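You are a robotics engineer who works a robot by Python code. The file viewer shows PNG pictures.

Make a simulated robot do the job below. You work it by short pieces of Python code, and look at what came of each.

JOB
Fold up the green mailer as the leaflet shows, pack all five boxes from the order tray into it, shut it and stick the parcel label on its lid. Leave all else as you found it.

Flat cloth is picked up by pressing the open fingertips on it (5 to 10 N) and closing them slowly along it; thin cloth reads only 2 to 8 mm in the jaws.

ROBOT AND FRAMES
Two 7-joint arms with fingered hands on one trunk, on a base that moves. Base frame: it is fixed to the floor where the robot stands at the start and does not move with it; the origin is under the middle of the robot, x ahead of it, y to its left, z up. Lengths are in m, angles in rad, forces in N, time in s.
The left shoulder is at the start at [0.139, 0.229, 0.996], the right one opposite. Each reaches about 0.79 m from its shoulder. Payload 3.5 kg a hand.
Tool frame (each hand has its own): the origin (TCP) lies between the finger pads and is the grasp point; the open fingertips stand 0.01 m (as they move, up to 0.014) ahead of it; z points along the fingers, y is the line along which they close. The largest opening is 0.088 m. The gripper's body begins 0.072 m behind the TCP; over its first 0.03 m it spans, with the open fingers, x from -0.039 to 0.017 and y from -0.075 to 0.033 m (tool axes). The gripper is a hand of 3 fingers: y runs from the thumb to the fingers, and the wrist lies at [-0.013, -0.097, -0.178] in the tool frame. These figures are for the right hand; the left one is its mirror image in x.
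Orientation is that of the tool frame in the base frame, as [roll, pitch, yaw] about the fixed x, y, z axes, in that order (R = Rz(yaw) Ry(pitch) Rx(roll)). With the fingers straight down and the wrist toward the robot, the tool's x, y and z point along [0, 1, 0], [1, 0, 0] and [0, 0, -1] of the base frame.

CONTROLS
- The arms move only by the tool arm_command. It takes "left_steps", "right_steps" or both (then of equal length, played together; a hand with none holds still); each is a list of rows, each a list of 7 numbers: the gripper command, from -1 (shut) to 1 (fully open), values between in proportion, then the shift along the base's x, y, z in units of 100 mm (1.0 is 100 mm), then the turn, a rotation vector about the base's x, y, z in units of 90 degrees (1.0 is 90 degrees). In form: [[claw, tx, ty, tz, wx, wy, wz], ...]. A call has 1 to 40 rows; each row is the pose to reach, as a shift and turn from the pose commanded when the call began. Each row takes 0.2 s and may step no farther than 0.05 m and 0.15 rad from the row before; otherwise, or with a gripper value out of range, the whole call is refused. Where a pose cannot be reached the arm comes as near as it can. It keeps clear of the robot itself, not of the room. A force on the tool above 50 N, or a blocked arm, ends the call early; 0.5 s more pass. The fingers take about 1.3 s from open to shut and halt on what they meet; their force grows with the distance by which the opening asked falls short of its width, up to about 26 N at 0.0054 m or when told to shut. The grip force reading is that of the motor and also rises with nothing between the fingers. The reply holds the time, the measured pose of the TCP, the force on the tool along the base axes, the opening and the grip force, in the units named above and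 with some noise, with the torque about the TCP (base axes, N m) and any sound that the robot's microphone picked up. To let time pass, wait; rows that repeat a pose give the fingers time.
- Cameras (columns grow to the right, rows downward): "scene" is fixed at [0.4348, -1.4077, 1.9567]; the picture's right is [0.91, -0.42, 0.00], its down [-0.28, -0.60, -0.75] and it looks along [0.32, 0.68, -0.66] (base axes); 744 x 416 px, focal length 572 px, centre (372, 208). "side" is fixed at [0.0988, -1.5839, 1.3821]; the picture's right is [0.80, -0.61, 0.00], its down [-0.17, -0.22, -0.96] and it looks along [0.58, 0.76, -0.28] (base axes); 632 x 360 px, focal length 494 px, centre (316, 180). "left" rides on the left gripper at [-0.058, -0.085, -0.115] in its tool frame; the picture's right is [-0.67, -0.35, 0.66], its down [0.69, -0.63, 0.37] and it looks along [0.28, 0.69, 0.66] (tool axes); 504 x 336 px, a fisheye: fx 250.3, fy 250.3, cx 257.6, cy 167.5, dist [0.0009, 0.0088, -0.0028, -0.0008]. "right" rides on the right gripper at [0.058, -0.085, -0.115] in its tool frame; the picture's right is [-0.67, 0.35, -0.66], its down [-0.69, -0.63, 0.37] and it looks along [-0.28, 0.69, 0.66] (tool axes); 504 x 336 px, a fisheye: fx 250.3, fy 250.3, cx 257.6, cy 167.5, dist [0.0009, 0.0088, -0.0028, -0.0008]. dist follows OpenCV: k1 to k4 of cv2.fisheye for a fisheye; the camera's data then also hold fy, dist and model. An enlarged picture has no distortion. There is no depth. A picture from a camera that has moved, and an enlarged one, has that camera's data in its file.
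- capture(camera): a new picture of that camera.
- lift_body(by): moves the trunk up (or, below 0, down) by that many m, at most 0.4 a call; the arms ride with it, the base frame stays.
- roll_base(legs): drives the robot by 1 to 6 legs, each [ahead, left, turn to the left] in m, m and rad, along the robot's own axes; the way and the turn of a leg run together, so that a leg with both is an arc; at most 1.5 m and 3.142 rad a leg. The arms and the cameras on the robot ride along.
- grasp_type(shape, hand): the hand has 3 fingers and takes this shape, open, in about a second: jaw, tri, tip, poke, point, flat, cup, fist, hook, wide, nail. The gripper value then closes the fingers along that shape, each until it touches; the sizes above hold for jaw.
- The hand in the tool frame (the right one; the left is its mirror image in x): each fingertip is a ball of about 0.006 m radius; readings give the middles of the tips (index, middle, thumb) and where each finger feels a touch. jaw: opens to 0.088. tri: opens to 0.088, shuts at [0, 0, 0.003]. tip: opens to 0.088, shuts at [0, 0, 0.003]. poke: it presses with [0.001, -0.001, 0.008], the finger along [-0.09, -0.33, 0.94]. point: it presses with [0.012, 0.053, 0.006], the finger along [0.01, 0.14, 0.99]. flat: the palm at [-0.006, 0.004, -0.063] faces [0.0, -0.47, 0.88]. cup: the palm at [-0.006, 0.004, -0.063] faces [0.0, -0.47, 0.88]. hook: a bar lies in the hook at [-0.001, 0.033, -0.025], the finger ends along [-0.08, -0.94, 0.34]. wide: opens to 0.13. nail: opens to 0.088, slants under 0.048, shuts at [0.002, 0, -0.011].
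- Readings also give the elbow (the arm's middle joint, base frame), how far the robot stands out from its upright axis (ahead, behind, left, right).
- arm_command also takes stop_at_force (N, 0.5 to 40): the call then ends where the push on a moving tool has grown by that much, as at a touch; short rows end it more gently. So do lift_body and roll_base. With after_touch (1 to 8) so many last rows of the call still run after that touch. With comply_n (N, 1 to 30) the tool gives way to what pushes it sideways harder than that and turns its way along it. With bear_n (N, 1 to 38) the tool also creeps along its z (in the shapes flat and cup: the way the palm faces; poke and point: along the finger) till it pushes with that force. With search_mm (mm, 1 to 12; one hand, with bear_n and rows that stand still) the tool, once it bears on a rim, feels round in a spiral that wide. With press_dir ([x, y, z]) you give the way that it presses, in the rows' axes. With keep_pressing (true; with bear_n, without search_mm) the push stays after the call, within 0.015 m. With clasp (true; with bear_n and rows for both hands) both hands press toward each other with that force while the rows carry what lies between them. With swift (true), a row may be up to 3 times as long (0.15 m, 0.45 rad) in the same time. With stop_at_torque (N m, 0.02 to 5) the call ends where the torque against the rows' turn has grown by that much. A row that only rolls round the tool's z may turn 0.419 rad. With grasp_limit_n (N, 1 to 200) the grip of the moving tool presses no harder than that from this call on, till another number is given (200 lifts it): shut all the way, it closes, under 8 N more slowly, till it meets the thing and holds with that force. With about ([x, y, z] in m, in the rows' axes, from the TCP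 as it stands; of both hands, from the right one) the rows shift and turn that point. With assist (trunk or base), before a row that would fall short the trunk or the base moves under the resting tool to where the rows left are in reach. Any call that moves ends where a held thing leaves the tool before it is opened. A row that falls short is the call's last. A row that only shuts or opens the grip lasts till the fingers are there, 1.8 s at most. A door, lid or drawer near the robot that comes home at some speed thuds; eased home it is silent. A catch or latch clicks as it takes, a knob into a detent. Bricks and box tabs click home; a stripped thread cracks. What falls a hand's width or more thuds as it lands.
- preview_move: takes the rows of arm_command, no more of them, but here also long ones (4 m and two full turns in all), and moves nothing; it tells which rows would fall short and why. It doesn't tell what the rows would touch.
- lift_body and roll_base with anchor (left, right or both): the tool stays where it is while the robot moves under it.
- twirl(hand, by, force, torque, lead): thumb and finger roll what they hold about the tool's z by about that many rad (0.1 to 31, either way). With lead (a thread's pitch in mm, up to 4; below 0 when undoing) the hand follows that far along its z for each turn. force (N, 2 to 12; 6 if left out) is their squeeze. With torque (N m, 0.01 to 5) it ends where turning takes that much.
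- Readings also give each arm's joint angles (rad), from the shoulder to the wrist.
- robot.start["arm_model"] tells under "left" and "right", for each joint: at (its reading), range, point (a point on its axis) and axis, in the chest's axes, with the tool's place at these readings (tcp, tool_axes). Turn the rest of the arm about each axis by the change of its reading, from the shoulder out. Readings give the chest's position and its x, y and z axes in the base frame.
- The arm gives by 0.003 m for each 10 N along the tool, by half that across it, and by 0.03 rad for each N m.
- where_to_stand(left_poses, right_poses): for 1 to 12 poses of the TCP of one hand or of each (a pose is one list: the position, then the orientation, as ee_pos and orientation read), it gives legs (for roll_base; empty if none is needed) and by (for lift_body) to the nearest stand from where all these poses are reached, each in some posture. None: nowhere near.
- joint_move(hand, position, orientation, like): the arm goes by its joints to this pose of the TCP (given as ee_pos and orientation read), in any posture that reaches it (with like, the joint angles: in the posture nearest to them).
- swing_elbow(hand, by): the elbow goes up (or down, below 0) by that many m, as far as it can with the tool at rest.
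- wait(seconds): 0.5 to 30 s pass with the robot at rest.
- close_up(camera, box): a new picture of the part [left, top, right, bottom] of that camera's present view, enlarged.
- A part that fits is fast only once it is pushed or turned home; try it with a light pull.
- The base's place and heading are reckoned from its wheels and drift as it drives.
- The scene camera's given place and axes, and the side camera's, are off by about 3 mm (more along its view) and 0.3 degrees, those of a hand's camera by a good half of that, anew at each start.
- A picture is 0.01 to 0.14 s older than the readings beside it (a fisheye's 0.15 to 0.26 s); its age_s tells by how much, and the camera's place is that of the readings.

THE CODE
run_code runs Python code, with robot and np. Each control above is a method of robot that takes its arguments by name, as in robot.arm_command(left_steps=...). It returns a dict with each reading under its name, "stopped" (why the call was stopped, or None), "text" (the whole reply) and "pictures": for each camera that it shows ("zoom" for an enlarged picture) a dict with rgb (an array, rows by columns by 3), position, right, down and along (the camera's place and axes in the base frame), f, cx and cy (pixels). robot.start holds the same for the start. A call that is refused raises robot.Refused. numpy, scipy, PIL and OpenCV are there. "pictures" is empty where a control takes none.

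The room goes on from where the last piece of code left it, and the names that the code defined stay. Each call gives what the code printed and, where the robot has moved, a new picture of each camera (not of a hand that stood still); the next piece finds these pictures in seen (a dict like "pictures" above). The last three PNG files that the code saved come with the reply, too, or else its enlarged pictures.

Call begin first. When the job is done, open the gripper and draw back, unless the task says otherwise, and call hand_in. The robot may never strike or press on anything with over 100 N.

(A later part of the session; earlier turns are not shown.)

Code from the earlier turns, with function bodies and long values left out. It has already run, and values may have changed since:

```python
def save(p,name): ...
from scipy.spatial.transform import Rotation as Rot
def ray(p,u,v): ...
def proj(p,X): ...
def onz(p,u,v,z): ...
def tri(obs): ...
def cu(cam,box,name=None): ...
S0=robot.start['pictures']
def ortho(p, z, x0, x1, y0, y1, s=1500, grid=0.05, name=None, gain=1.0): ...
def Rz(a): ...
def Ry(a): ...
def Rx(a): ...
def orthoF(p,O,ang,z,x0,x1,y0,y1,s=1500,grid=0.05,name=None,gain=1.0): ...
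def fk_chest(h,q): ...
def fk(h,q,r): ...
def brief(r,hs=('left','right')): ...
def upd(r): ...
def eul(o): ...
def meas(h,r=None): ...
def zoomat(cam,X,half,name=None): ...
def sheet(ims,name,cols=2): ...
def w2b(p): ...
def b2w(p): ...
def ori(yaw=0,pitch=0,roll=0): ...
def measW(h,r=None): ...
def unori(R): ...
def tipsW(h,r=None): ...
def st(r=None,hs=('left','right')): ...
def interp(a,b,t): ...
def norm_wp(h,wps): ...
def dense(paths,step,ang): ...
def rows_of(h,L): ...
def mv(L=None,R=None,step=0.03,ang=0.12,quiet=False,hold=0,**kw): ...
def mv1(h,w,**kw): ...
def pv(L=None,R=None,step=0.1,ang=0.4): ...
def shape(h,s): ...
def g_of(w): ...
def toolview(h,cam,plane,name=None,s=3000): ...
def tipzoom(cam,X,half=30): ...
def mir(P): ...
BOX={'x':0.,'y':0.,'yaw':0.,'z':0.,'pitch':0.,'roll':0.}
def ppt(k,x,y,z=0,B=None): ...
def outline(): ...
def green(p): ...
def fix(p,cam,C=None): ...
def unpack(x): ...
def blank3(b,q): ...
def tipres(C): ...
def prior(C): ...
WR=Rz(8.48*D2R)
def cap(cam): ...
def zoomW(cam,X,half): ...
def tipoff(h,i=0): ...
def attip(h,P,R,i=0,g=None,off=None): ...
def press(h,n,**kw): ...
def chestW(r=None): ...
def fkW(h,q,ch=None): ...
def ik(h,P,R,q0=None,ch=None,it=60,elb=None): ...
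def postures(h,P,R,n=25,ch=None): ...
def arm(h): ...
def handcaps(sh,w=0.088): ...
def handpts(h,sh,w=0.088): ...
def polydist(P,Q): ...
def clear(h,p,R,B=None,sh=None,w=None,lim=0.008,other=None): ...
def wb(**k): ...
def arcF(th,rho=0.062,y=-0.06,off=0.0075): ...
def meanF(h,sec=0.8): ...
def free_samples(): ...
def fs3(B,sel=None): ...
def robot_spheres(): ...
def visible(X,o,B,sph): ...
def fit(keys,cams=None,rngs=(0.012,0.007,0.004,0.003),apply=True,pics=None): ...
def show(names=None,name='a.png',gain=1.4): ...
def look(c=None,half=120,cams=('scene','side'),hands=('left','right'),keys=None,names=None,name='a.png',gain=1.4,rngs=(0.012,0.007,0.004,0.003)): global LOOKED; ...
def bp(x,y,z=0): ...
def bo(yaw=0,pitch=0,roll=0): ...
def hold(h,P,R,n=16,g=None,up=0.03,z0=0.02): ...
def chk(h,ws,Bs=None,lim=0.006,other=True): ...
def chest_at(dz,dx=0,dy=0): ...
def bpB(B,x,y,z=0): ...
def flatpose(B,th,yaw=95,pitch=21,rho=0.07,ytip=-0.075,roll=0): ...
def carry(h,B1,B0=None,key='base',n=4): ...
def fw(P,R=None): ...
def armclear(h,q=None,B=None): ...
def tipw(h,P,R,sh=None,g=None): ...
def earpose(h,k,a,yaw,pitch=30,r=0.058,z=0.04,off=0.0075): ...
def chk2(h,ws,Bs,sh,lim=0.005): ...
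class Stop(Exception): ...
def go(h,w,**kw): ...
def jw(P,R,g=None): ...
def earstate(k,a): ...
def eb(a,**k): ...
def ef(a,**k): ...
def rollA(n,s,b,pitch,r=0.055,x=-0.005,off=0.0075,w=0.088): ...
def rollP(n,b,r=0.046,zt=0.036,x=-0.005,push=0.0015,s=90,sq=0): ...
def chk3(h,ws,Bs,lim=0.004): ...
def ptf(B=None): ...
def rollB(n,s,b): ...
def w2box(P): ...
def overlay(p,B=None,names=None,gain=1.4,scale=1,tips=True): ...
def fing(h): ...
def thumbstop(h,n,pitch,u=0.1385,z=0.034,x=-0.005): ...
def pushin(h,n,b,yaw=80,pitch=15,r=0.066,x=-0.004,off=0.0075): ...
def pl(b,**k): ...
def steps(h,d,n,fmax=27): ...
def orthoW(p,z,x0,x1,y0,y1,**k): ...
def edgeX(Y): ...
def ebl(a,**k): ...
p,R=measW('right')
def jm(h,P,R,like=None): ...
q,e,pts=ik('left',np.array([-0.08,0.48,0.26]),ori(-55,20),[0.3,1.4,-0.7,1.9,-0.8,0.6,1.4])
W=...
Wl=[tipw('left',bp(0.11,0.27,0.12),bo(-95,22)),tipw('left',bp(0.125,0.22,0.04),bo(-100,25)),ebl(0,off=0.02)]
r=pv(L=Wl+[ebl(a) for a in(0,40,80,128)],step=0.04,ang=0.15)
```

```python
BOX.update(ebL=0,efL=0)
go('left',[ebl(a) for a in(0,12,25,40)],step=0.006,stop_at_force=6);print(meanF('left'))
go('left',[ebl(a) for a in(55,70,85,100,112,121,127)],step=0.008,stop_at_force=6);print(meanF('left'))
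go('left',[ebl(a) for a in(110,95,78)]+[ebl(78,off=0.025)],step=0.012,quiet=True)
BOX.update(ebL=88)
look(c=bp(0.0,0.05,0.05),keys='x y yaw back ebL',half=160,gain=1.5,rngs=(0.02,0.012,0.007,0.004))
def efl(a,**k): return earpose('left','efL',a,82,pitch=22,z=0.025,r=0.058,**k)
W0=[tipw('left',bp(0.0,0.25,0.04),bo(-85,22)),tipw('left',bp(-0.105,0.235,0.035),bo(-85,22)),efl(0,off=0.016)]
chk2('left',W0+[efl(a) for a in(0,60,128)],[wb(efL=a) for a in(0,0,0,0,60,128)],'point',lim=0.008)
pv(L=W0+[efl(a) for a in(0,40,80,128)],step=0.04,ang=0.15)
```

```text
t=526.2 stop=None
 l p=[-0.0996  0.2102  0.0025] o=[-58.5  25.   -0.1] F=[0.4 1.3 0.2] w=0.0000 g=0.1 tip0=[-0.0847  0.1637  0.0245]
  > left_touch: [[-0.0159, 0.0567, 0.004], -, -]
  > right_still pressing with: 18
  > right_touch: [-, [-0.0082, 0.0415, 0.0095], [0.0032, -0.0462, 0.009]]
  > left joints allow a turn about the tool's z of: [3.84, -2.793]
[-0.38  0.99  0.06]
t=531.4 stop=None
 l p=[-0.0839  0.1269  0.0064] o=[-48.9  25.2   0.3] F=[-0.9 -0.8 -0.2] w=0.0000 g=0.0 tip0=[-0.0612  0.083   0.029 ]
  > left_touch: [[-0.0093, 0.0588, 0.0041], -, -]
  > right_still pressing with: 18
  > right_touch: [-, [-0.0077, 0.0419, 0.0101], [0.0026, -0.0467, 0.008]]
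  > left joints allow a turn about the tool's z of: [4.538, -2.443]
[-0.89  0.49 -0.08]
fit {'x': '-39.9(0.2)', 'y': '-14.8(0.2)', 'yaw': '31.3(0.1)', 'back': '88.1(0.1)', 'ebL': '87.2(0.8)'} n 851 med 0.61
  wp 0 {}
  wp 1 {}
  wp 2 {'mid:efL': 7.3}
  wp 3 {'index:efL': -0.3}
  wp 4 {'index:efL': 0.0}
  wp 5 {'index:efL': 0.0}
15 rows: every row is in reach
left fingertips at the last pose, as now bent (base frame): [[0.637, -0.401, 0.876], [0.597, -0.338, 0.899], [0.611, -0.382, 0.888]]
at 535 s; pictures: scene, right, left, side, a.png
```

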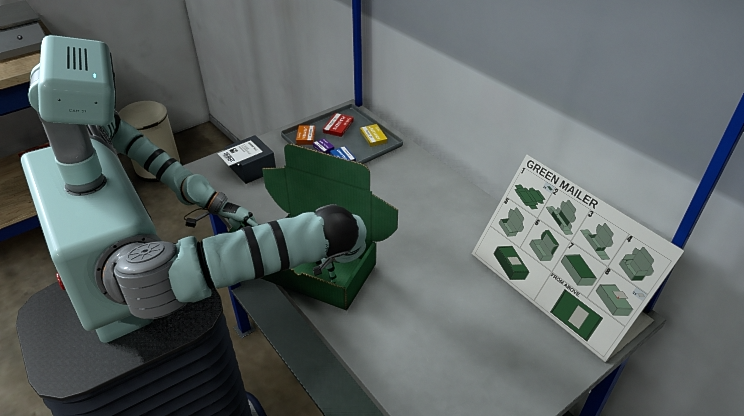

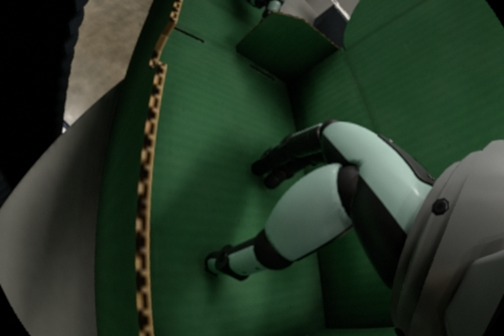

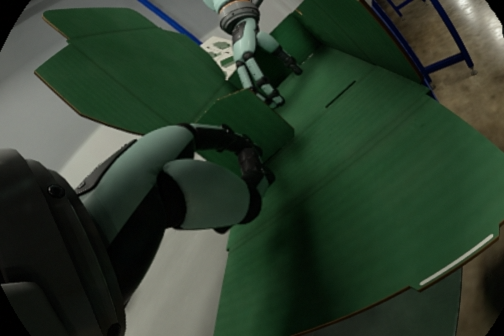

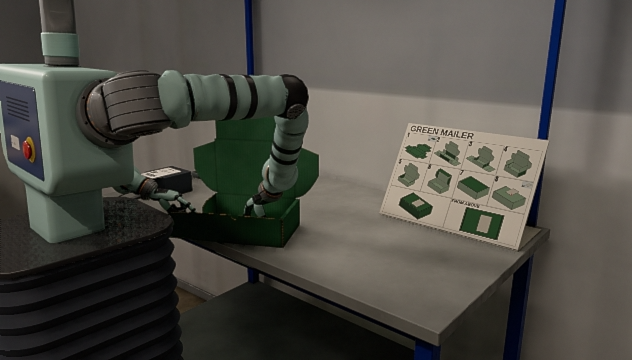

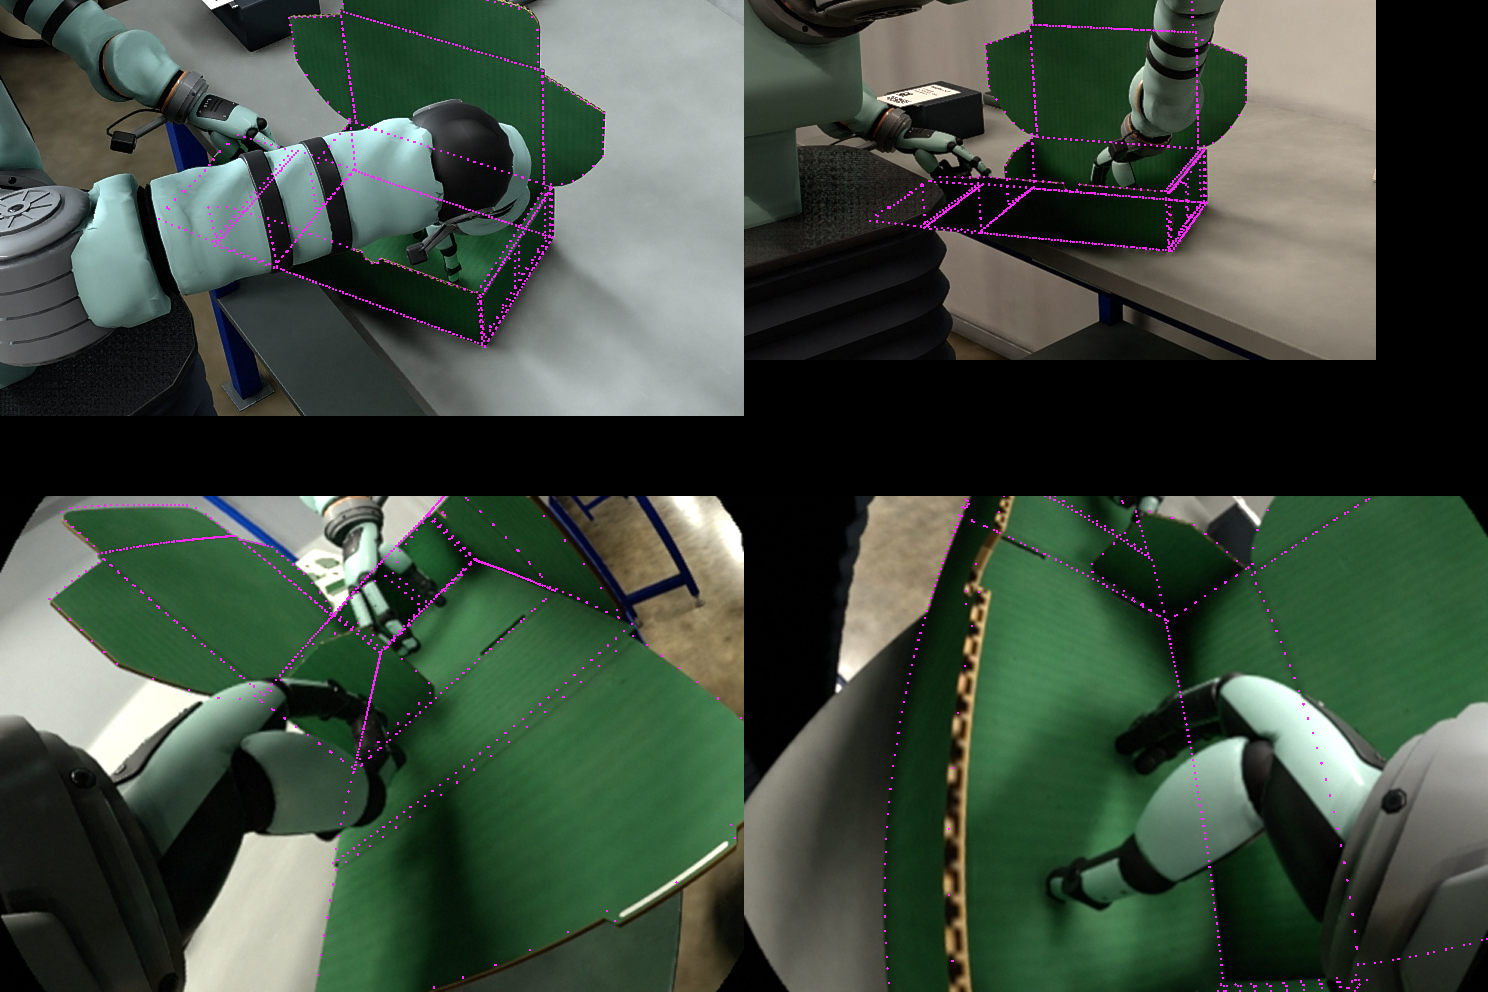

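```python
go('left',[ebl(a) for a in(86,100,115,124,130)],step=0.008,stop_at_force=6,quiet=True)
go('left',[ebl(a) for a in(110,95,78)]+[ebl(78,off=0.025)],step=0.012,quiet=True)
def efl(a,**k): return earpose('left','efL',a,90-min(a,90)*0.08,pitch=22,z=0.025,r=0.058,**k)
W0=[tipw('left',bp(0.0,0.25,0.04),bo(-90,22)),tipw('left',bp(-0.11,0.235,0.035),bo(-90,22)),efl(0,off=0.022)]
go('left',W0,step=0.02,stop_at_force=6)
go('left',[efl(a) for a in(0,12,25,40)],step=0.006,stop_at_force=6);print(meanF('left'))
go('left',[efl(a) for a in(55,70,85,100,112,121,129)],step=0.008,stop_at_force=6);print(meanF('left'))
go('left',[efl(a) for a in(110,95,78)]+[efl(78,off=0.03)],step=0.012,quiet=True)
BOX.update(efL=90,ebL=90)
look(c=bp(0.0,0.05,0.05),keys='x y yaw front back ebL efL lid lfL',half=160,gain=1.5,rngs=(0.02,0.012,0.007,0.004))
```

```text
t=551.1 stop=None
 l p=[-0.2435  0.1371  0.0066] o=[-59.3  21.8   0.2] F=[ 0.4 -0.7 -0.2] w=0.0805 g=0.1 tip0=[-0.2302  0.0893  0.0257]
  > right_still pressing with: 18
  > right_touch: [-, [-0.0077, 0.0398, 0.0088], [0.0028, -0.0424, 0.0094]]
  > left joints allow a turn about the tool's z of: [3.665, -2.094]
t=554.0 stop=None
 l p=[-0.1916  0.1563  0.0071] o=[-55.6  22.   -0.4] F=[-0.7  0.3 -0.1] w=0.0805 g=0.0 tip0=[-0.1733  0.1107  0.0267]
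  > left_touch: [[-0.0086, 0.0563, 0.0042], -, -]
  > right_still pressing with: 18
  > right_touch: [-, [-0.0083, 0.0389, 0.0093], [0.0032, -0.0425, 0.0098]]
  > left joints allow a turn about the tool's z of: [4.189, -2.269]
[-1.15  0.36  0.14]
t=558.9 stop=None
 l p=[-0.1393  0.0938  0.0059] o=[-51.3  22.    0.4] F=[ 0.5  1.1 -0.2] w=0.0805 g=0.0 tip0=[-0.116   0.048   0.0268]
  > left_touch: [[-0.015, 0.0584, 0.0028], -, -]
  > right_still pressing with: 18
  > right_touch: [-, [-0.0082, 0.0393, 0.0093], [0.0022, -0.0432, 0.0089]]
  > left joints allow a turn about the tool's z of: [3.84, -2.094]
[0.58 0.95 0.34]
fit {'x': '-40.2(0.2)', 'y': '-15.2(0.2)', 'yaw': '31.3(0.1)', 'front': '91.6(0.4)', 'back': '89.7(0.5)', 'ebL': '91.7(0.7)', 'efL': '91.8(1.2)', 'lid': '-0.2(0.7)', 'lfL': '0.8(1.0)'} n 785 med 0.53
at 562 s; pictures: scene, left, side, a.png
```

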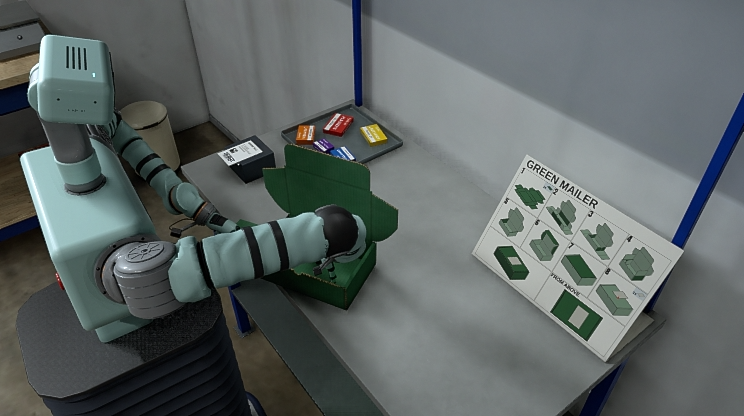

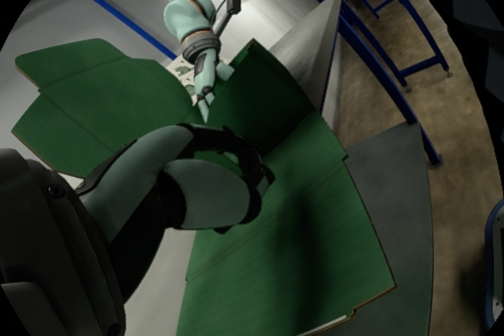

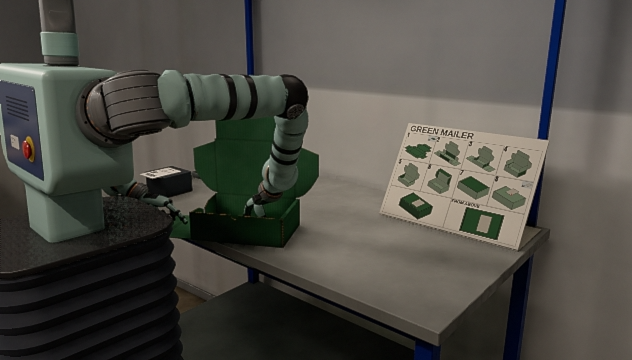

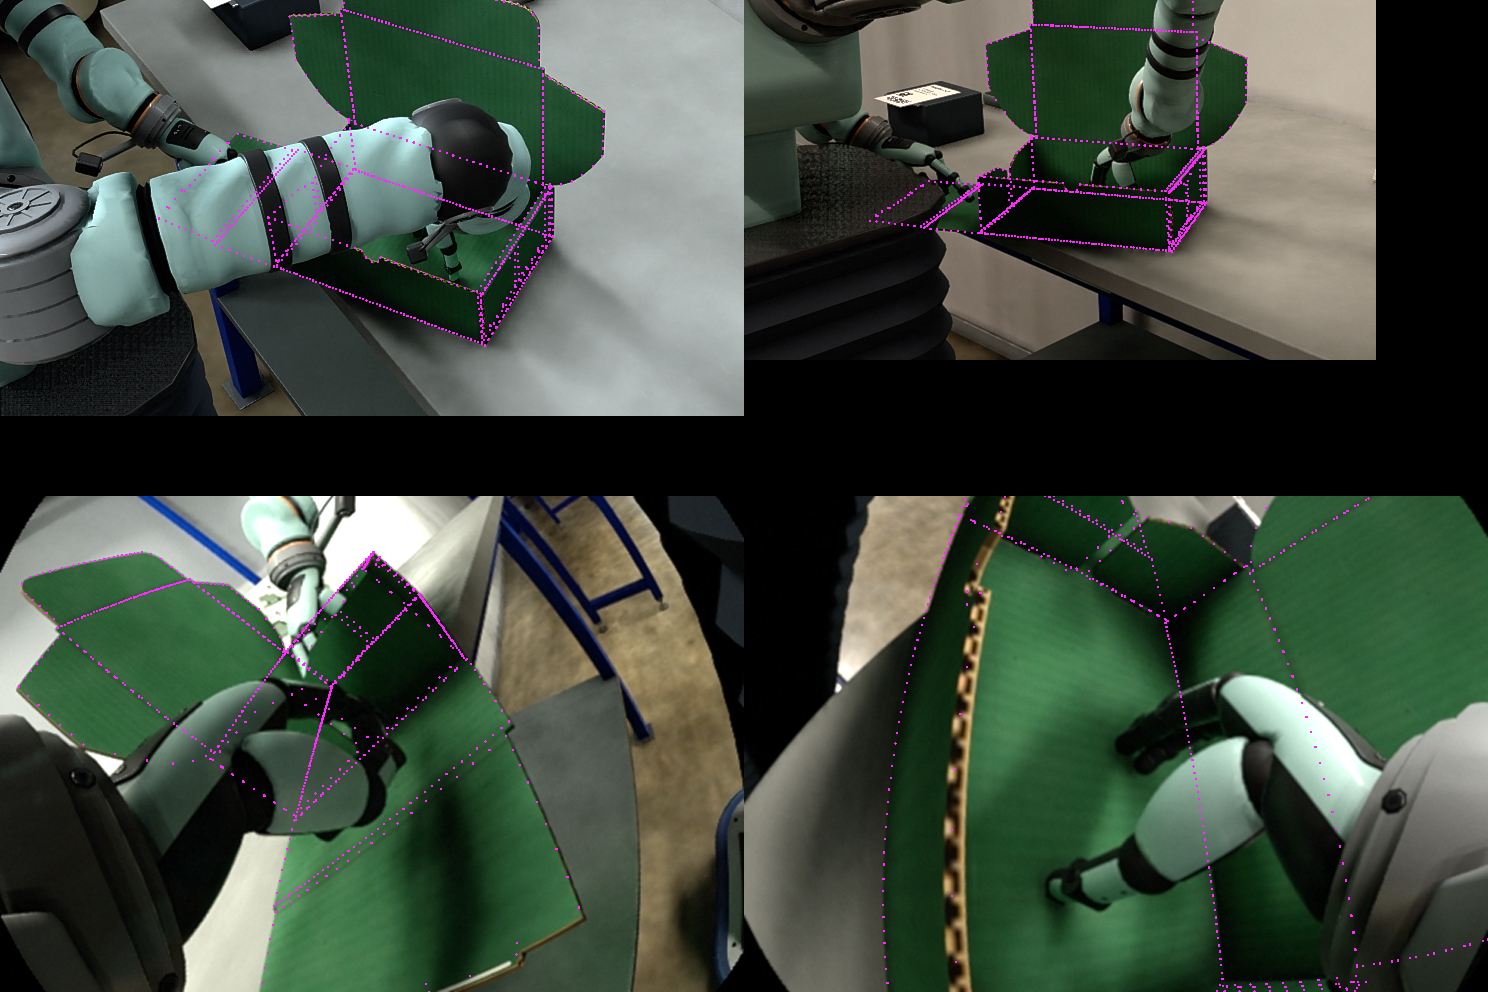

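```python
go('left',[tipw('left',bp(-0.02,0.24,0.06),bo(-88,25)),tipw('left',bp(-0.02,0.33,0.085),bo(-88,35))],step=0.02,quiet=True)
r=upd(robot.lift_body(by=-0.04,anchor='both'));press('right',18)
shape('left','jaw');go('left',[(None,None,g_of(0.068))],hold=2,quiet=True);fing('left')
def rollQ(n,b,r,w=0.068,x=-0.005,u=0.139):
    sg=1 if n=='L' else -1;F=ppt('i'+n,x,sg*(0.2143+r),-0.0075,rollB(n,90,b));Fb=w2box(F);du=u-sg*Fb[1];D=w+0.012
    A=bp(x,sg*u,F[2]-np.sqrt(D*D-du*du));R=bo(-sg*90,np.degrees(np.arccos(du/D)))
    return ((F+A)/2-R@[0,0,0.003],R,g_of(w))
PA=[(5,2,70),(15,4,70),(30,6,68),(45,7,66),(60,8,64),(74,9,63),(85,11,64),(90,16,65)]
WA=[rollA('L',s,b,p,r=0.055-0.007*s/90,x=-0.012+0.007*min(1,s/30),w=0.068) for s,b,p in PA]
PQ=[(23,0.047),(30,0.046),(37,0.045),(43,0.0445),(48,0.044)];WB=[rollQ('L',b,r) for b,r in PQ]
chk3('left',WA+WB,[rollB('L',s,b) for s,b,p in PA]+[rollB('L',90,b) for b,r in PQ])
W0=[(bp(-0.02,0.37,0.04),bo(-88,50),g_of(0.068)),rollA('L',0,0,70,r=0.12,x=-0.012,off=0.024,w=0.068),rollA('L',0,0,70,r=0.065,x=-0.012,off=0.024,w=0.068)];chk3('left',W0,[BOX]*3,lim=0.012)
r=pv(L=W0+WA+WB,step=0.1,ang=0.3)
```

```text
t=567.3 stop=None
 r p=[-0.0237 -0.0391  0.0114] o=[86.3  0.  -0.2] F=[ 1.3  1.8 19. ] w=0.0689 g=0.6 tip0=[-0.0264  0.0011  0.0081]
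  > left_mean force: [0.12, -0.05, -0.07]
  > right_mean force: [0.02, 1.71, 17.86]
  > right_still pressing with: 18
  > right_touch: [[0.007, 0.0428, 0.0094], [-0.007, 0.04, 0.0087], [0.003, -0.0437, 0.0097]]
  > right joints allow a turn about the tool's z of: [2.094, -3.84]
   tips [[-0.0054, 0.0397, 0.0042], [0.0096, 0.0398, 0.0034], [0.0, -0.0408, 0.0013]] box [[-0.0148, 0.3404, 0.0719], [0.0002, 0.3413, 0.0727], [-0.0116, 0.4083, 0.0283]]
  wp 0 w 0.068 pitch 70 acc 0.018 {'mid:iL': -5.5, 'index:iL': -1.1}
  wp 1 w 0.068 pitch 70 acc 0.020 {'mid:iL': -8.0, 'index:iL': 0.0}
  wp 2 w 0.068 pitch 68 acc 0.030 {'mid:iL': -5.7, 'index:iL': -0.0}
  wp 3 w 0.068 pitch 66 acc 0.028 {'mid:iL': -2.1, 'index:iL': -0.0}
  wp 4 w 0.068 pitch 64 acc 0.027 {'mid:iL': -0.0, 'index:iL': -0.0}
  wp 5 w 0.068 pitch 63 acc 0.015 {'mid:iL': 0.0, 'index:iL': 0.0}
  wp 6 w 0.068 pitch 64 acc 0.009 {'mid:iL': 0.0, 'index:iL': 0.0}
  wp 7 w 0.068 pitch 65 acc 0.003 {'mid:iL': 0.0, 'index:iL': 0.0}
  wp 8 w 0.068 pitch 60 acc 0.011 {'thumb:sL': 2.4, 'mid:iL': 0.0, 'index:iL': 0.0}
  wp 9 w 0.068 pitch 53 acc 0.024 {'thumb:sL': 2.3, 'mid:iL': -0.0, 'index:iL': -0.0}
  wp 10 w 0.068 pitch 48 acc 0.030 {'thumb:sL': 2.2, 'mid:iL': -0.0, 'index:iL': -0.0}
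  wp 11 w 0.068 pitch 44 acc 0.031 {'thumb:sL': 2.2, 'mid:iL': -0.0, 'index:iL': -0.0}
  wp 12 w 0.068 pitch 43 acc 0.026 {'thumb:sL': 2.2, 'mid:iL': -0.0, 'index:iL': -0.0}
  wp 0 w 0.068 pitch 50 acc 0.051 {}
  wp 1 w 0.068 pitch 70 acc 0.040 {}
  wp 2 w 0.068 pitch 70 acc 0.017 {'mid:iL': 1.6}
17 rows: every row is in reach
left fingertips at the last pose, as now bent (base frame): [[0.666, -0.399, 0.937], [0.677, -0.39, 0.938], [0.632, -0.35, 0.883]]
at 570 s; pictures: scene, left, side
```

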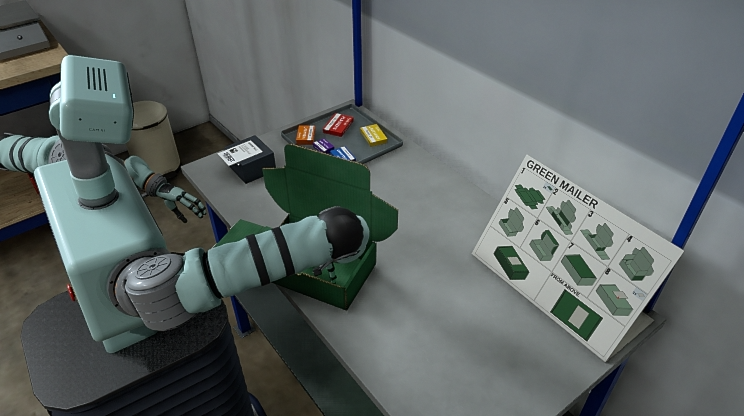

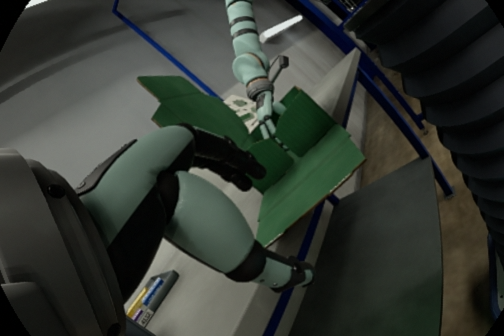

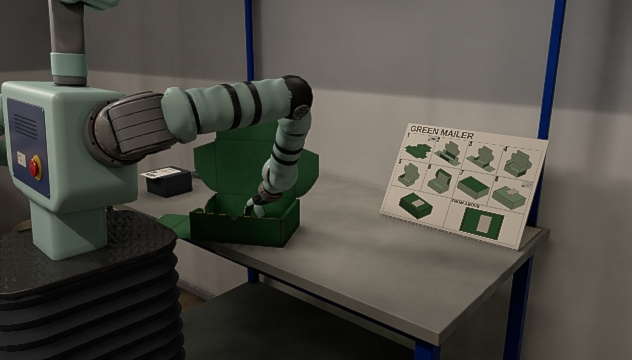

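```python
print(b2w(onz(S0['scene'],72,65,0.9)));arm('left')
go('left',W0[:2],step=0.02,quiet=True)
go('left',W0[2:],step=0.01,stop_at_force=5,quiet=True)
go('left',WA[:5],step=0.009,stop_at_force=6);print(meanF('left'))
BOX.update(sL=60,bL=6,tL=6,iL=6)
look(c=bp(0.0,0.1,0.08),keys='x y yaw sL bL lfL',half=150,rngs=(0.02,0.012,0.007,0.004))
```

```text
[-0.3183  1.4128  0.0488]
left q [-0.819  1.115  0.127  2.164 -0.778  0.778  1.031] elbow [-0.5785  0.5044  0.2884] trunk [-0.283, 0.171]
t=582.6 stop=None
 l p=[-0.155   0.1641  0.0871] o=[-59.7  64.3   0.8] F=[-0.4  1.2 -0.9] w=0.0664 g=0.0 tip0=[-0.1491  0.1453  0.1205]
  > left_touch: [[-0.0078, 0.0432, 0.0085], -, -]
  > right_still pressing with: 18
  > right_touch: [[0.0073, 0.0428, 0.009], [-0.008, 0.0399, 0.0086], [0.0027, -0.0456, 0.0093]]
  > left joints allow a turn about the tool's z of: [2.967, -1.396]
[-0.42  0.87 -0.8 ]
fit {'x': '-39.4(0.2)', 'y': '-15.1(0.2)', 'yaw': '31.2(0.1)', 'sL': '59.5(0.5)', 'bL': '8.9(0.5)', 'lfL': '2.2(0.9)'} n 773 med 0.59
at 583 s; pictures: scene, left, side, a.png
```

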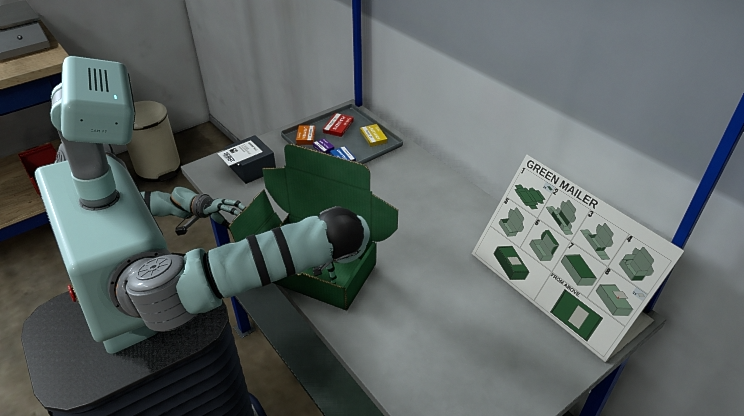

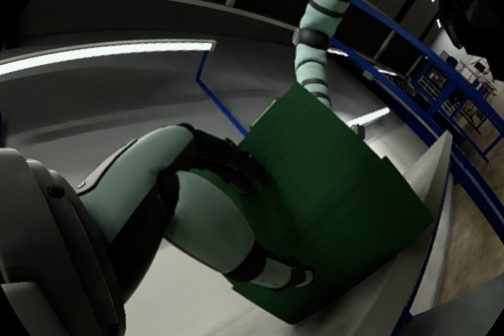

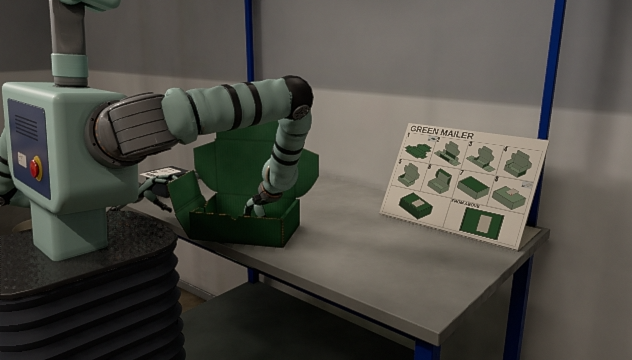

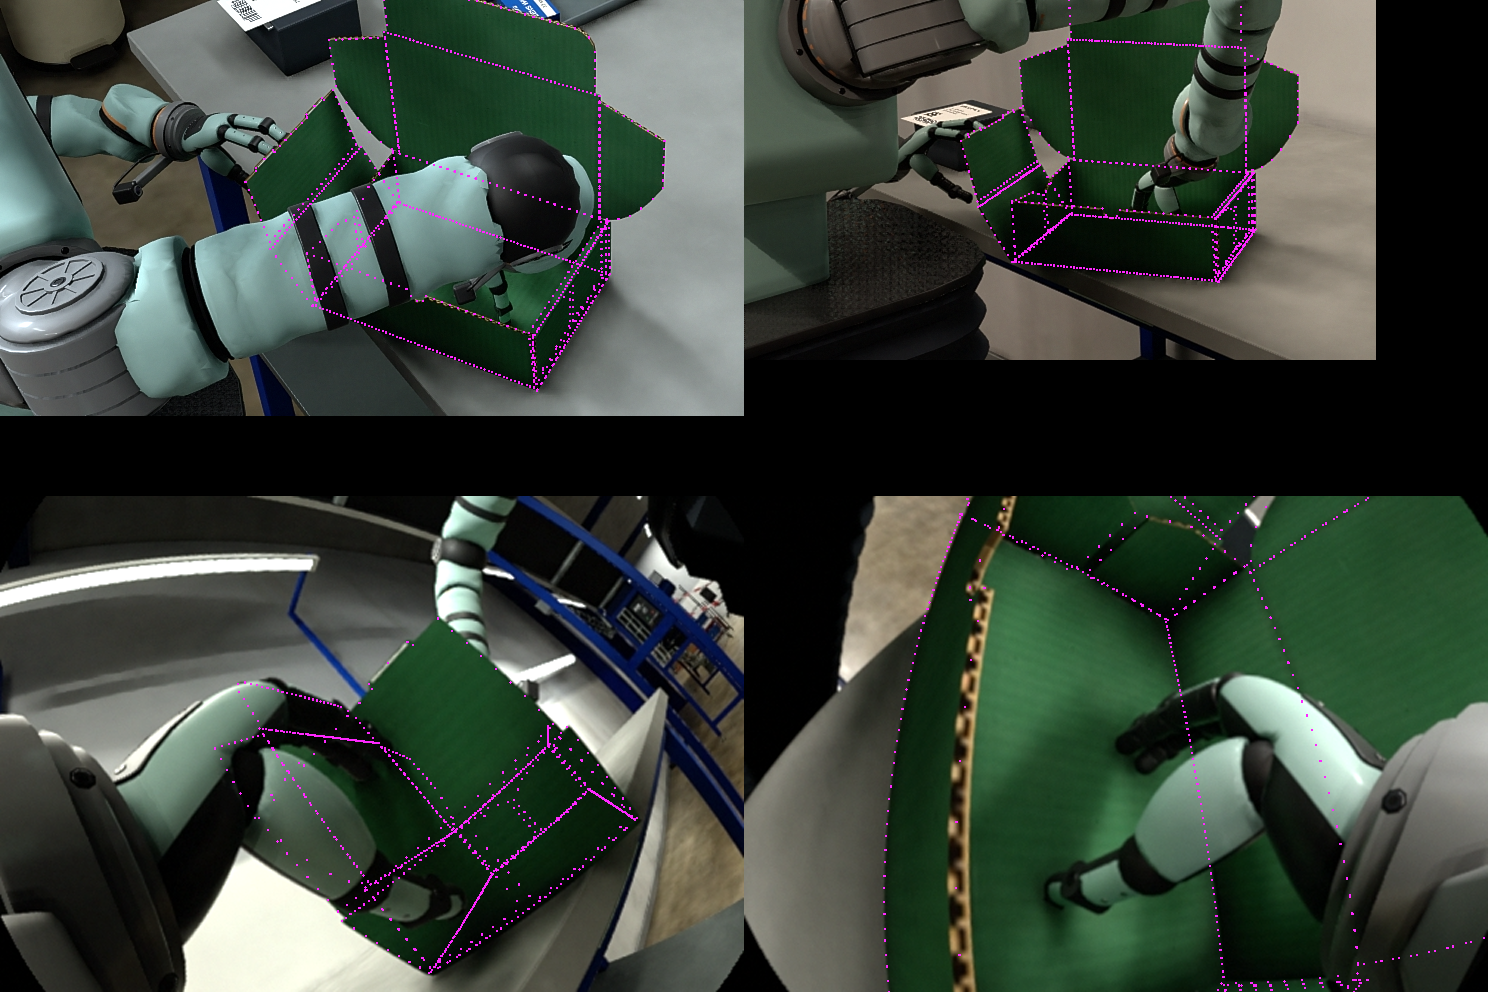

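```python
import inspect
st()
print(BOX)
for w in WA: print(np.round(w[0],4), w[2])
print()
for w in WB: print(np.round(w[0],4), w[2])
```

```text
t=583.4 stop=None
 l p=[-0.1551  0.1643  0.0871] o=[-59.6  64.3   0.8] F=[-0.3  0.7 -0.9] w=0.0696 g=0.1 tip0=[-0.1489  0.1436  0.1211]
 r p=[-0.0236 -0.0386  0.0113] o=[86.3  0.1 -0.1] F=[ 0.5  0.2 17.6] w=0.0689 g=0.7 tip0=[-0.0263  0.0016  0.0081]
  > left_mean force: [-0.54, 0.8, -0.8]
  > left_touch: [[-0.0082, 0.0429, 0.0089], -, -]
  > right_mean force: [-0.04, 1.01, 17.96]
  > right_still pressing with: 18
  > right_touch: [[0.0069, 0.0429, 0.0102], [-0.008, 0.0401, 0.0101], [0.003, -0.0445, 0.0092]]
{'x': -0.039421950982535654, 'y': -0.015129294328962609, 'yaw': 31.178363583233025, 'z': 0.0, 'pitch': 0.0, 'roll': 0.0, 'front': 91.61618663107939, 'back': 89.73660636628566, 'lid': -0.15145305959329625, 'tuck': 0.0, 'efL': 91.84466077029666, 'ebL': 91.73462998315966, 'lfL': 2.1542752267178953, 'sL': 59.4981782118876, 'tL': 6.0, 'iL': 6.0, 'efR': 90.0, 'ebR': 90.0, 'lfR': 0.8142097499448715, 'sR': 91.06687436484508, 'tR': 90.0, 'iR': 90.0, 'bR': 90.0, 'bL': 8.902320073895634}
[-0.1979  0.2232 -0.0264] 0.5454545454545456
[-0.1931  0.2199  0.0013] 0.5454545454545456
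[-0.182   0.2083  0.0379] 0.5454545454545456
[-0.1697  0.1881  0.0666] 0.5454545454545456
[-0.1542  0.1626  0.0873] 0.5454545454545456
[-0.1374  0.1351  0.0979] 0.5454545454545456
[-0.1221  0.1099  0.0993] 0.5454545454545456
[-0.1114  0.0923  0.0953] 0.5454545454545456

[-0.1077  0.0861  0.0902] 0.5454545454545456
[-0.1054  0.0824  0.0843] 0.5454545454545456
[-0.1038  0.0798  0.0766] 0.5454545454545456
[-0.103   0.0784  0.0689] 0.5454545454545456
[-0.1027  0.0779  0.0613] 0.5454545454545456
at 583 s; pictures: none, as the robot has not moved
```

```python
r=go('left',WA[5:],step=0.007,stop_at_force=7)
BOX.update(sL=85,bL=25,tL=25,iL=25)
look(keys='x y yaw sL bL lfL',rngs=(0.015,0.008,0.004,0.003))
print(BOX)
```

```text
t=587.2 stop=None
 l p=[-0.1104  0.0927  0.0958] o=[-58.6  65.4   0. ] F=[-0.9  3.2  0. ] w=0.0663 g=0.1 tip0=[-0.1048  0.0739  0.1308]
  > left_touch: [-, [0.0069, 0.0401, 0.0105], -]
  > right_still pressing with: 18
  > right_touch: [[0.007, 0.0434, 0.0091], [-0.0079, 0.04, 0.0092], [0.0028, -0.0444, 0.0092]]
  > left joints allow a turn about the tool's z of: [3.316, -2.269]
fit {'x': '-39.3(0.2)', 'y': '-15.5(0.2)', 'yaw': '31.2(0.1)', 'sL': '89.1(0.6)', 'bL': '17.5(0.6)', 'lfL': '2.5(1.1)'} n 698 med 0.52
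{'x': -0.039330141381795615, 'y': -0.015501293649684165, 'yaw': 31.223390951876432, 'z': 0.0, 'pitch': 0.0, 'roll': 0.0, 'front': 91.61618663107939, 'back': 89.73660636628566, 'lid': -0.15145305959329625, 'tuck': 0.0, 'efL': 91.84466077029666, 'ebL': 91.73462998315966, 'lfL': 2.4518326843542786, 'sL': 89.1249092594608, 'tL': 25.0, 'iL': 25.0, 'efR': 90.0, 'ebR': 90.0, 'lfR': 0.8142097499448715, 'sR': 91.06687436484508, 'tR': 90.0, 'iR': 90.0, 'bR': 90.0, 'bL': 17.45007419331097}
at 587 s; pictures: scene, left, side, a.png
```

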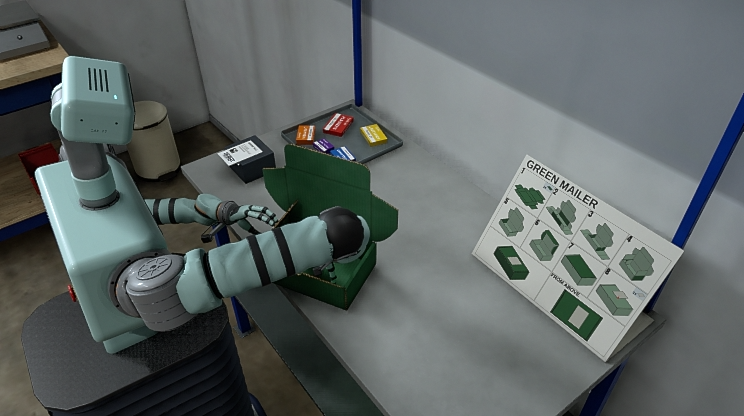

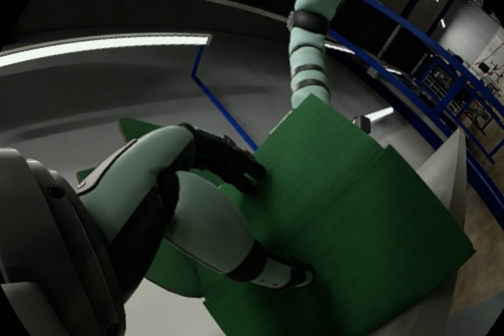

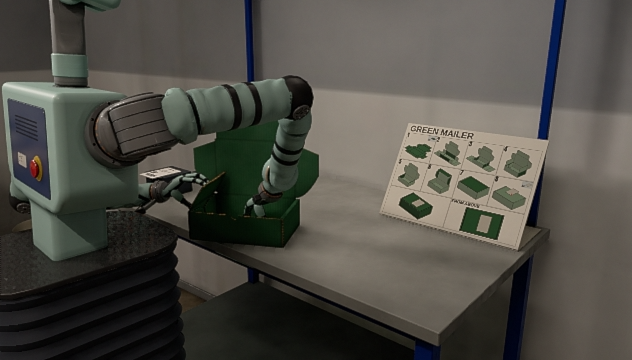

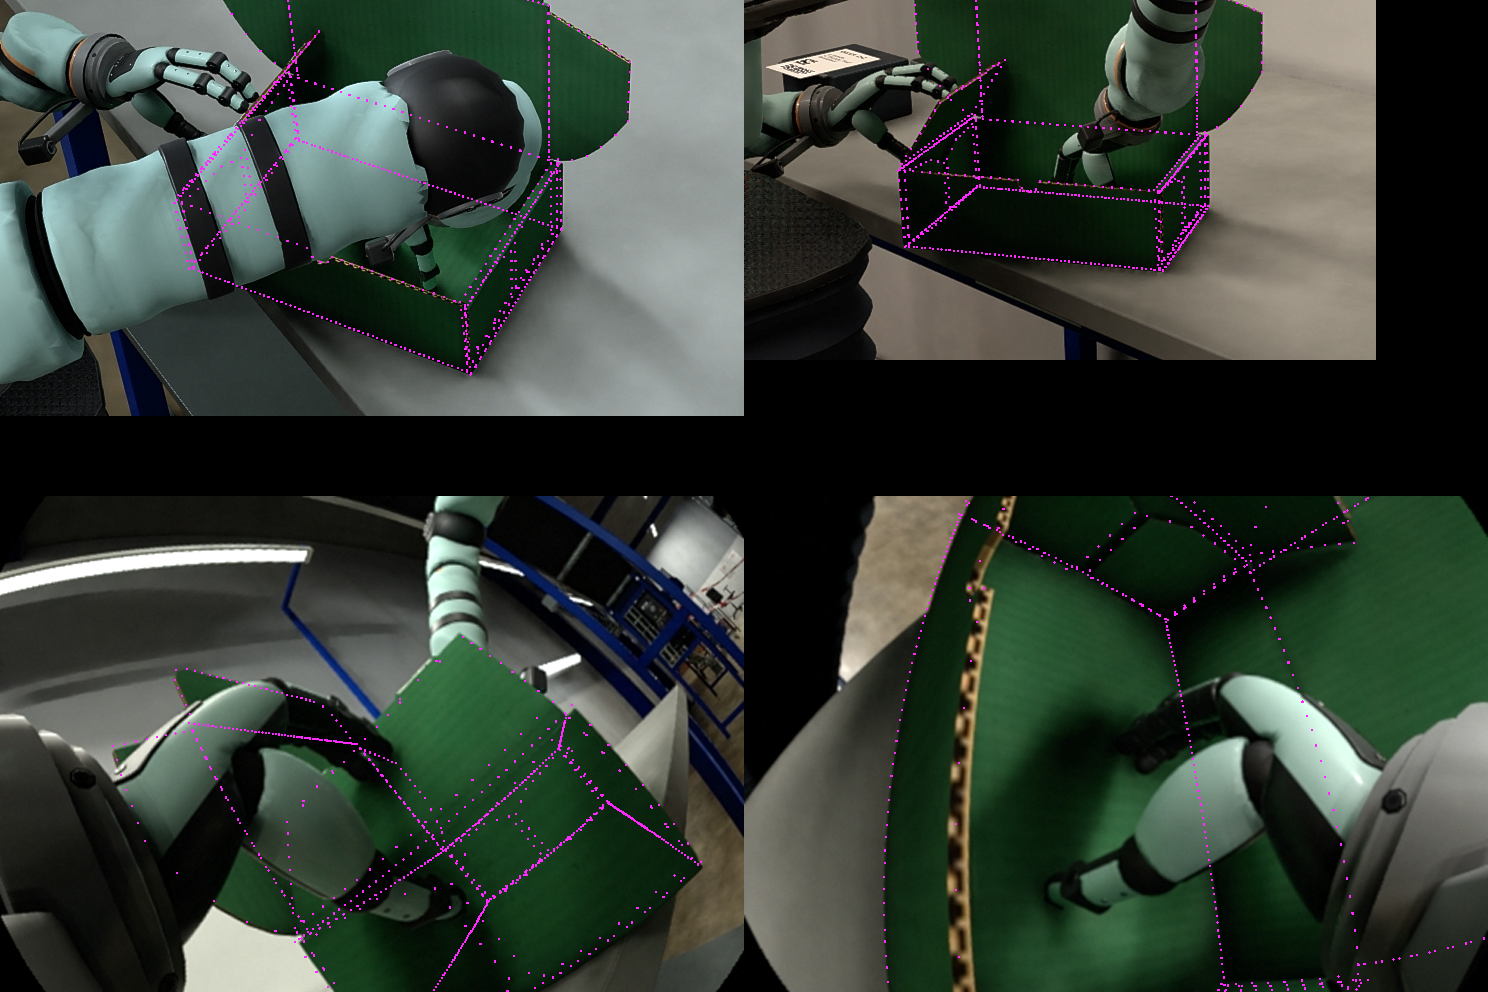

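```python
r=go('left',WB,step=0.006,ang=0.06,stop_at_force=8)
BOX.update(sL=90,bL=45,tL=45,iL=45)
look(keys='x y yaw sL bL',rngs=(0.015,0.008,0.004,0.003))
print(BOX); print([w2box(t) for t in tipsW('left')])
```

```text
t=589.9 stop=None
 l p=[-0.1013  0.0752  0.0626] o=[-58.3  43.   -0.1] F=[-0.3  0.3  2.6] w=0.0669 g=0.0 tip0=[-0.0894  0.0463  0.0877]
  > left_touch: [[-0.0045, 0.037, 0.0076], [0.01, 0.0367, 0.0066], [0.0006, -0.0363, 0.007]]
  > right_still pressing with: 18
  > right_touch: [[0.0072, 0.043, 0.01], [-0.0082, 0.0395, 0.0095], [0.0029, -0.045, 0.0089]]
  > left joints allow a turn about the tool's z of: [4.014, -2.094]
fit {'x': '-39.3(0.2)', 'y': '-15.5(0.2)', 'yaw': '31.2(0.1)', 'sL': '89.7(0.6)', 'bL': '46.2(0.5)'} n 685 med 0.57
{'x': -0.03932422004957216, 'y': -0.015484499471094615, 'yaw': 31.23883305482363, 'z': 0.0, 'pitch': 0.0, 'roll': 0.0, 'front': 91.61618663107939, 'back': 89.73660636628566, 'lid': -0.15145305959329625, 'tuck': 0.0, 'efL': 91.84466077029666, 'ebL': 91.73462998315966, 'lfL': 2.4518326843542786, 'sL': 89.69313193941781, 'tL': 45.0, 'iL': 45.0, 'efR': 90.0, 'ebR': 90.0, 'lfR': 0.8142097499448715, 'sR': 91.06687436484508, 'tR': 90.0, 'iR': 90.0, 'bR': 90.0, 'bL': 46.23329205075833}
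[array([-0.0108,  0.0788,  0.0877]), array([0.0044, 0.0782, 0.088 ]), array([-0.0062,  0.1386,  0.0338])]
at 590 s; pictures: scene, left, side, a.png
```

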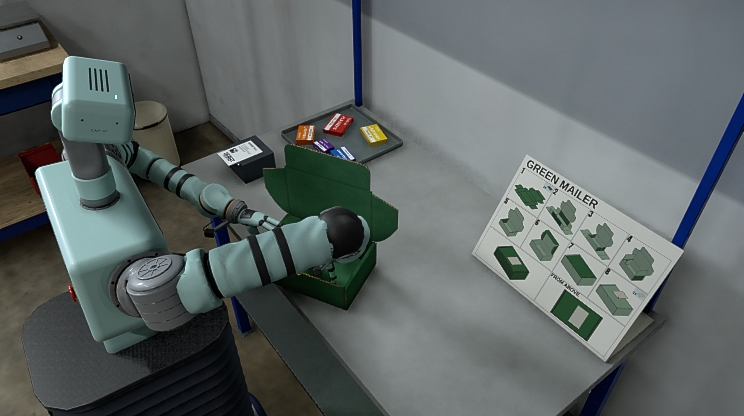

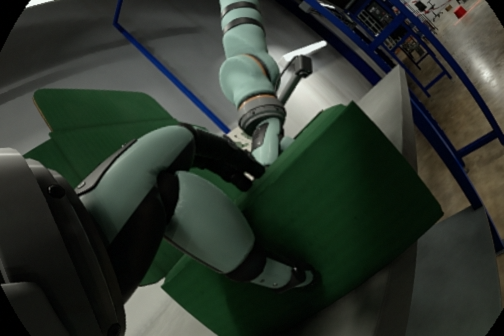

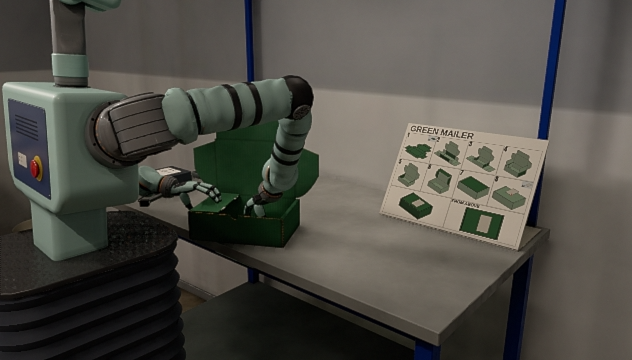

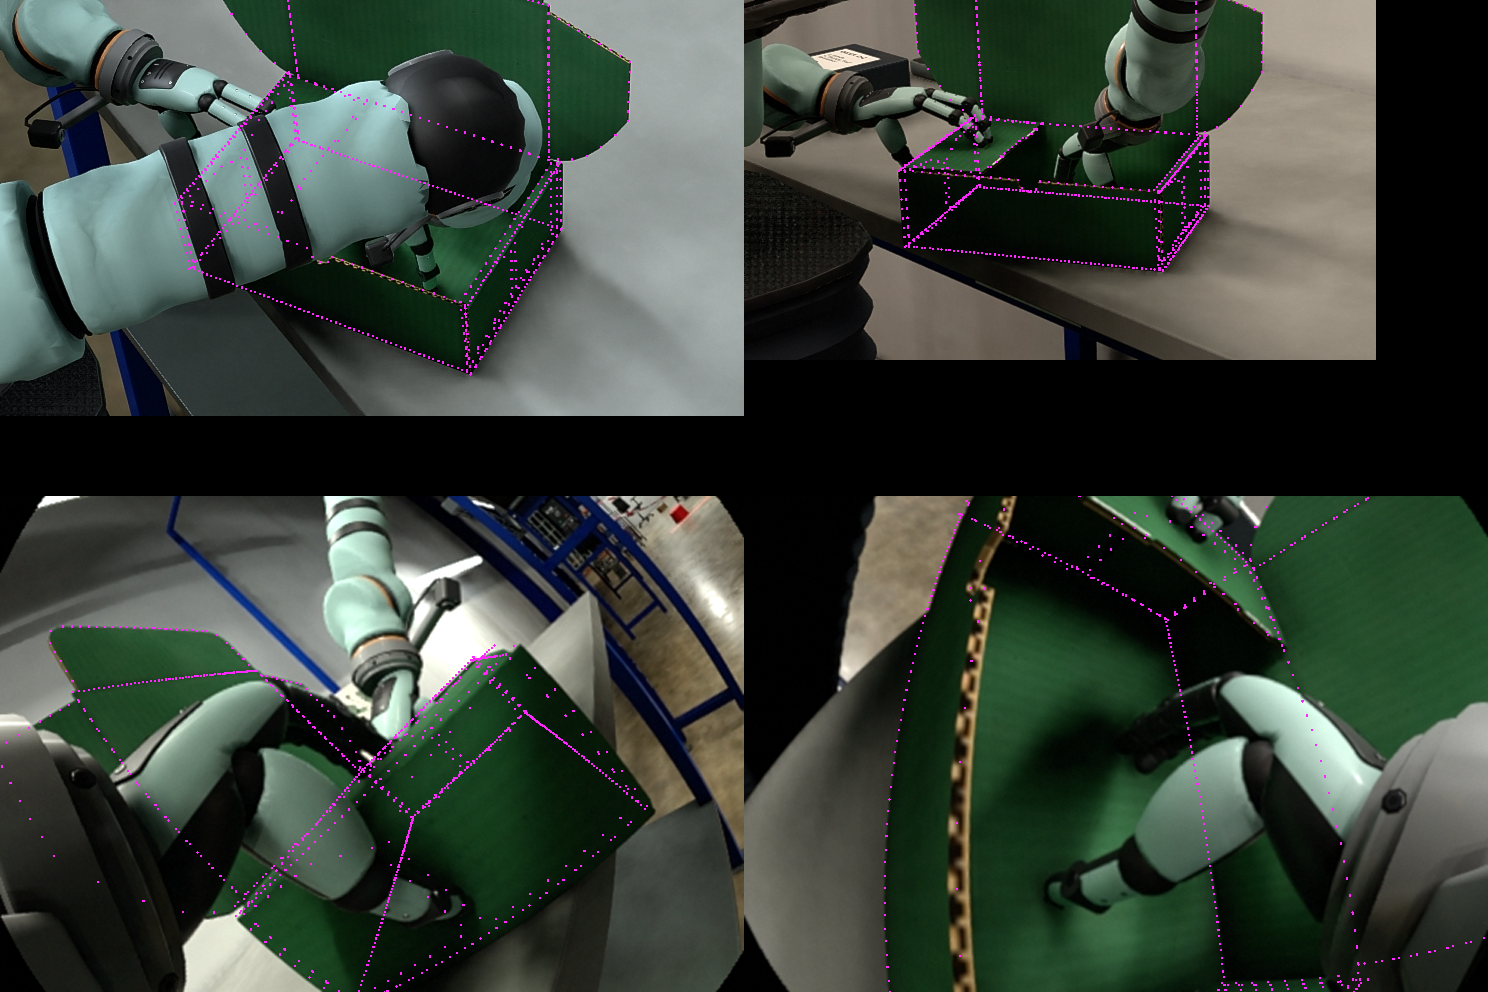

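```python
for b,off in [(49,0.03),(49,0.0075),(56,0.0075),(68,0.0075),(79,0.0075),(90,0.0075)]:
    w=pushin('right','L',b,yaw=87,pitch=12,r=0.064,off=off)
    print(b,np.round(w2box(w[0]),4))
```

```text
49 [0.0053 0.0053 0.0934]
49 [0.0053 0.0084 0.0711]
56 [0.0053 0.0102 0.055 ]
68 [0.0053 0.0219 0.03  ]
79 [0.0053 0.0405 0.0132]
90 [0.0053 0.0638 0.0045]
at 590 s; pictures: none, as the robot has not moved
```

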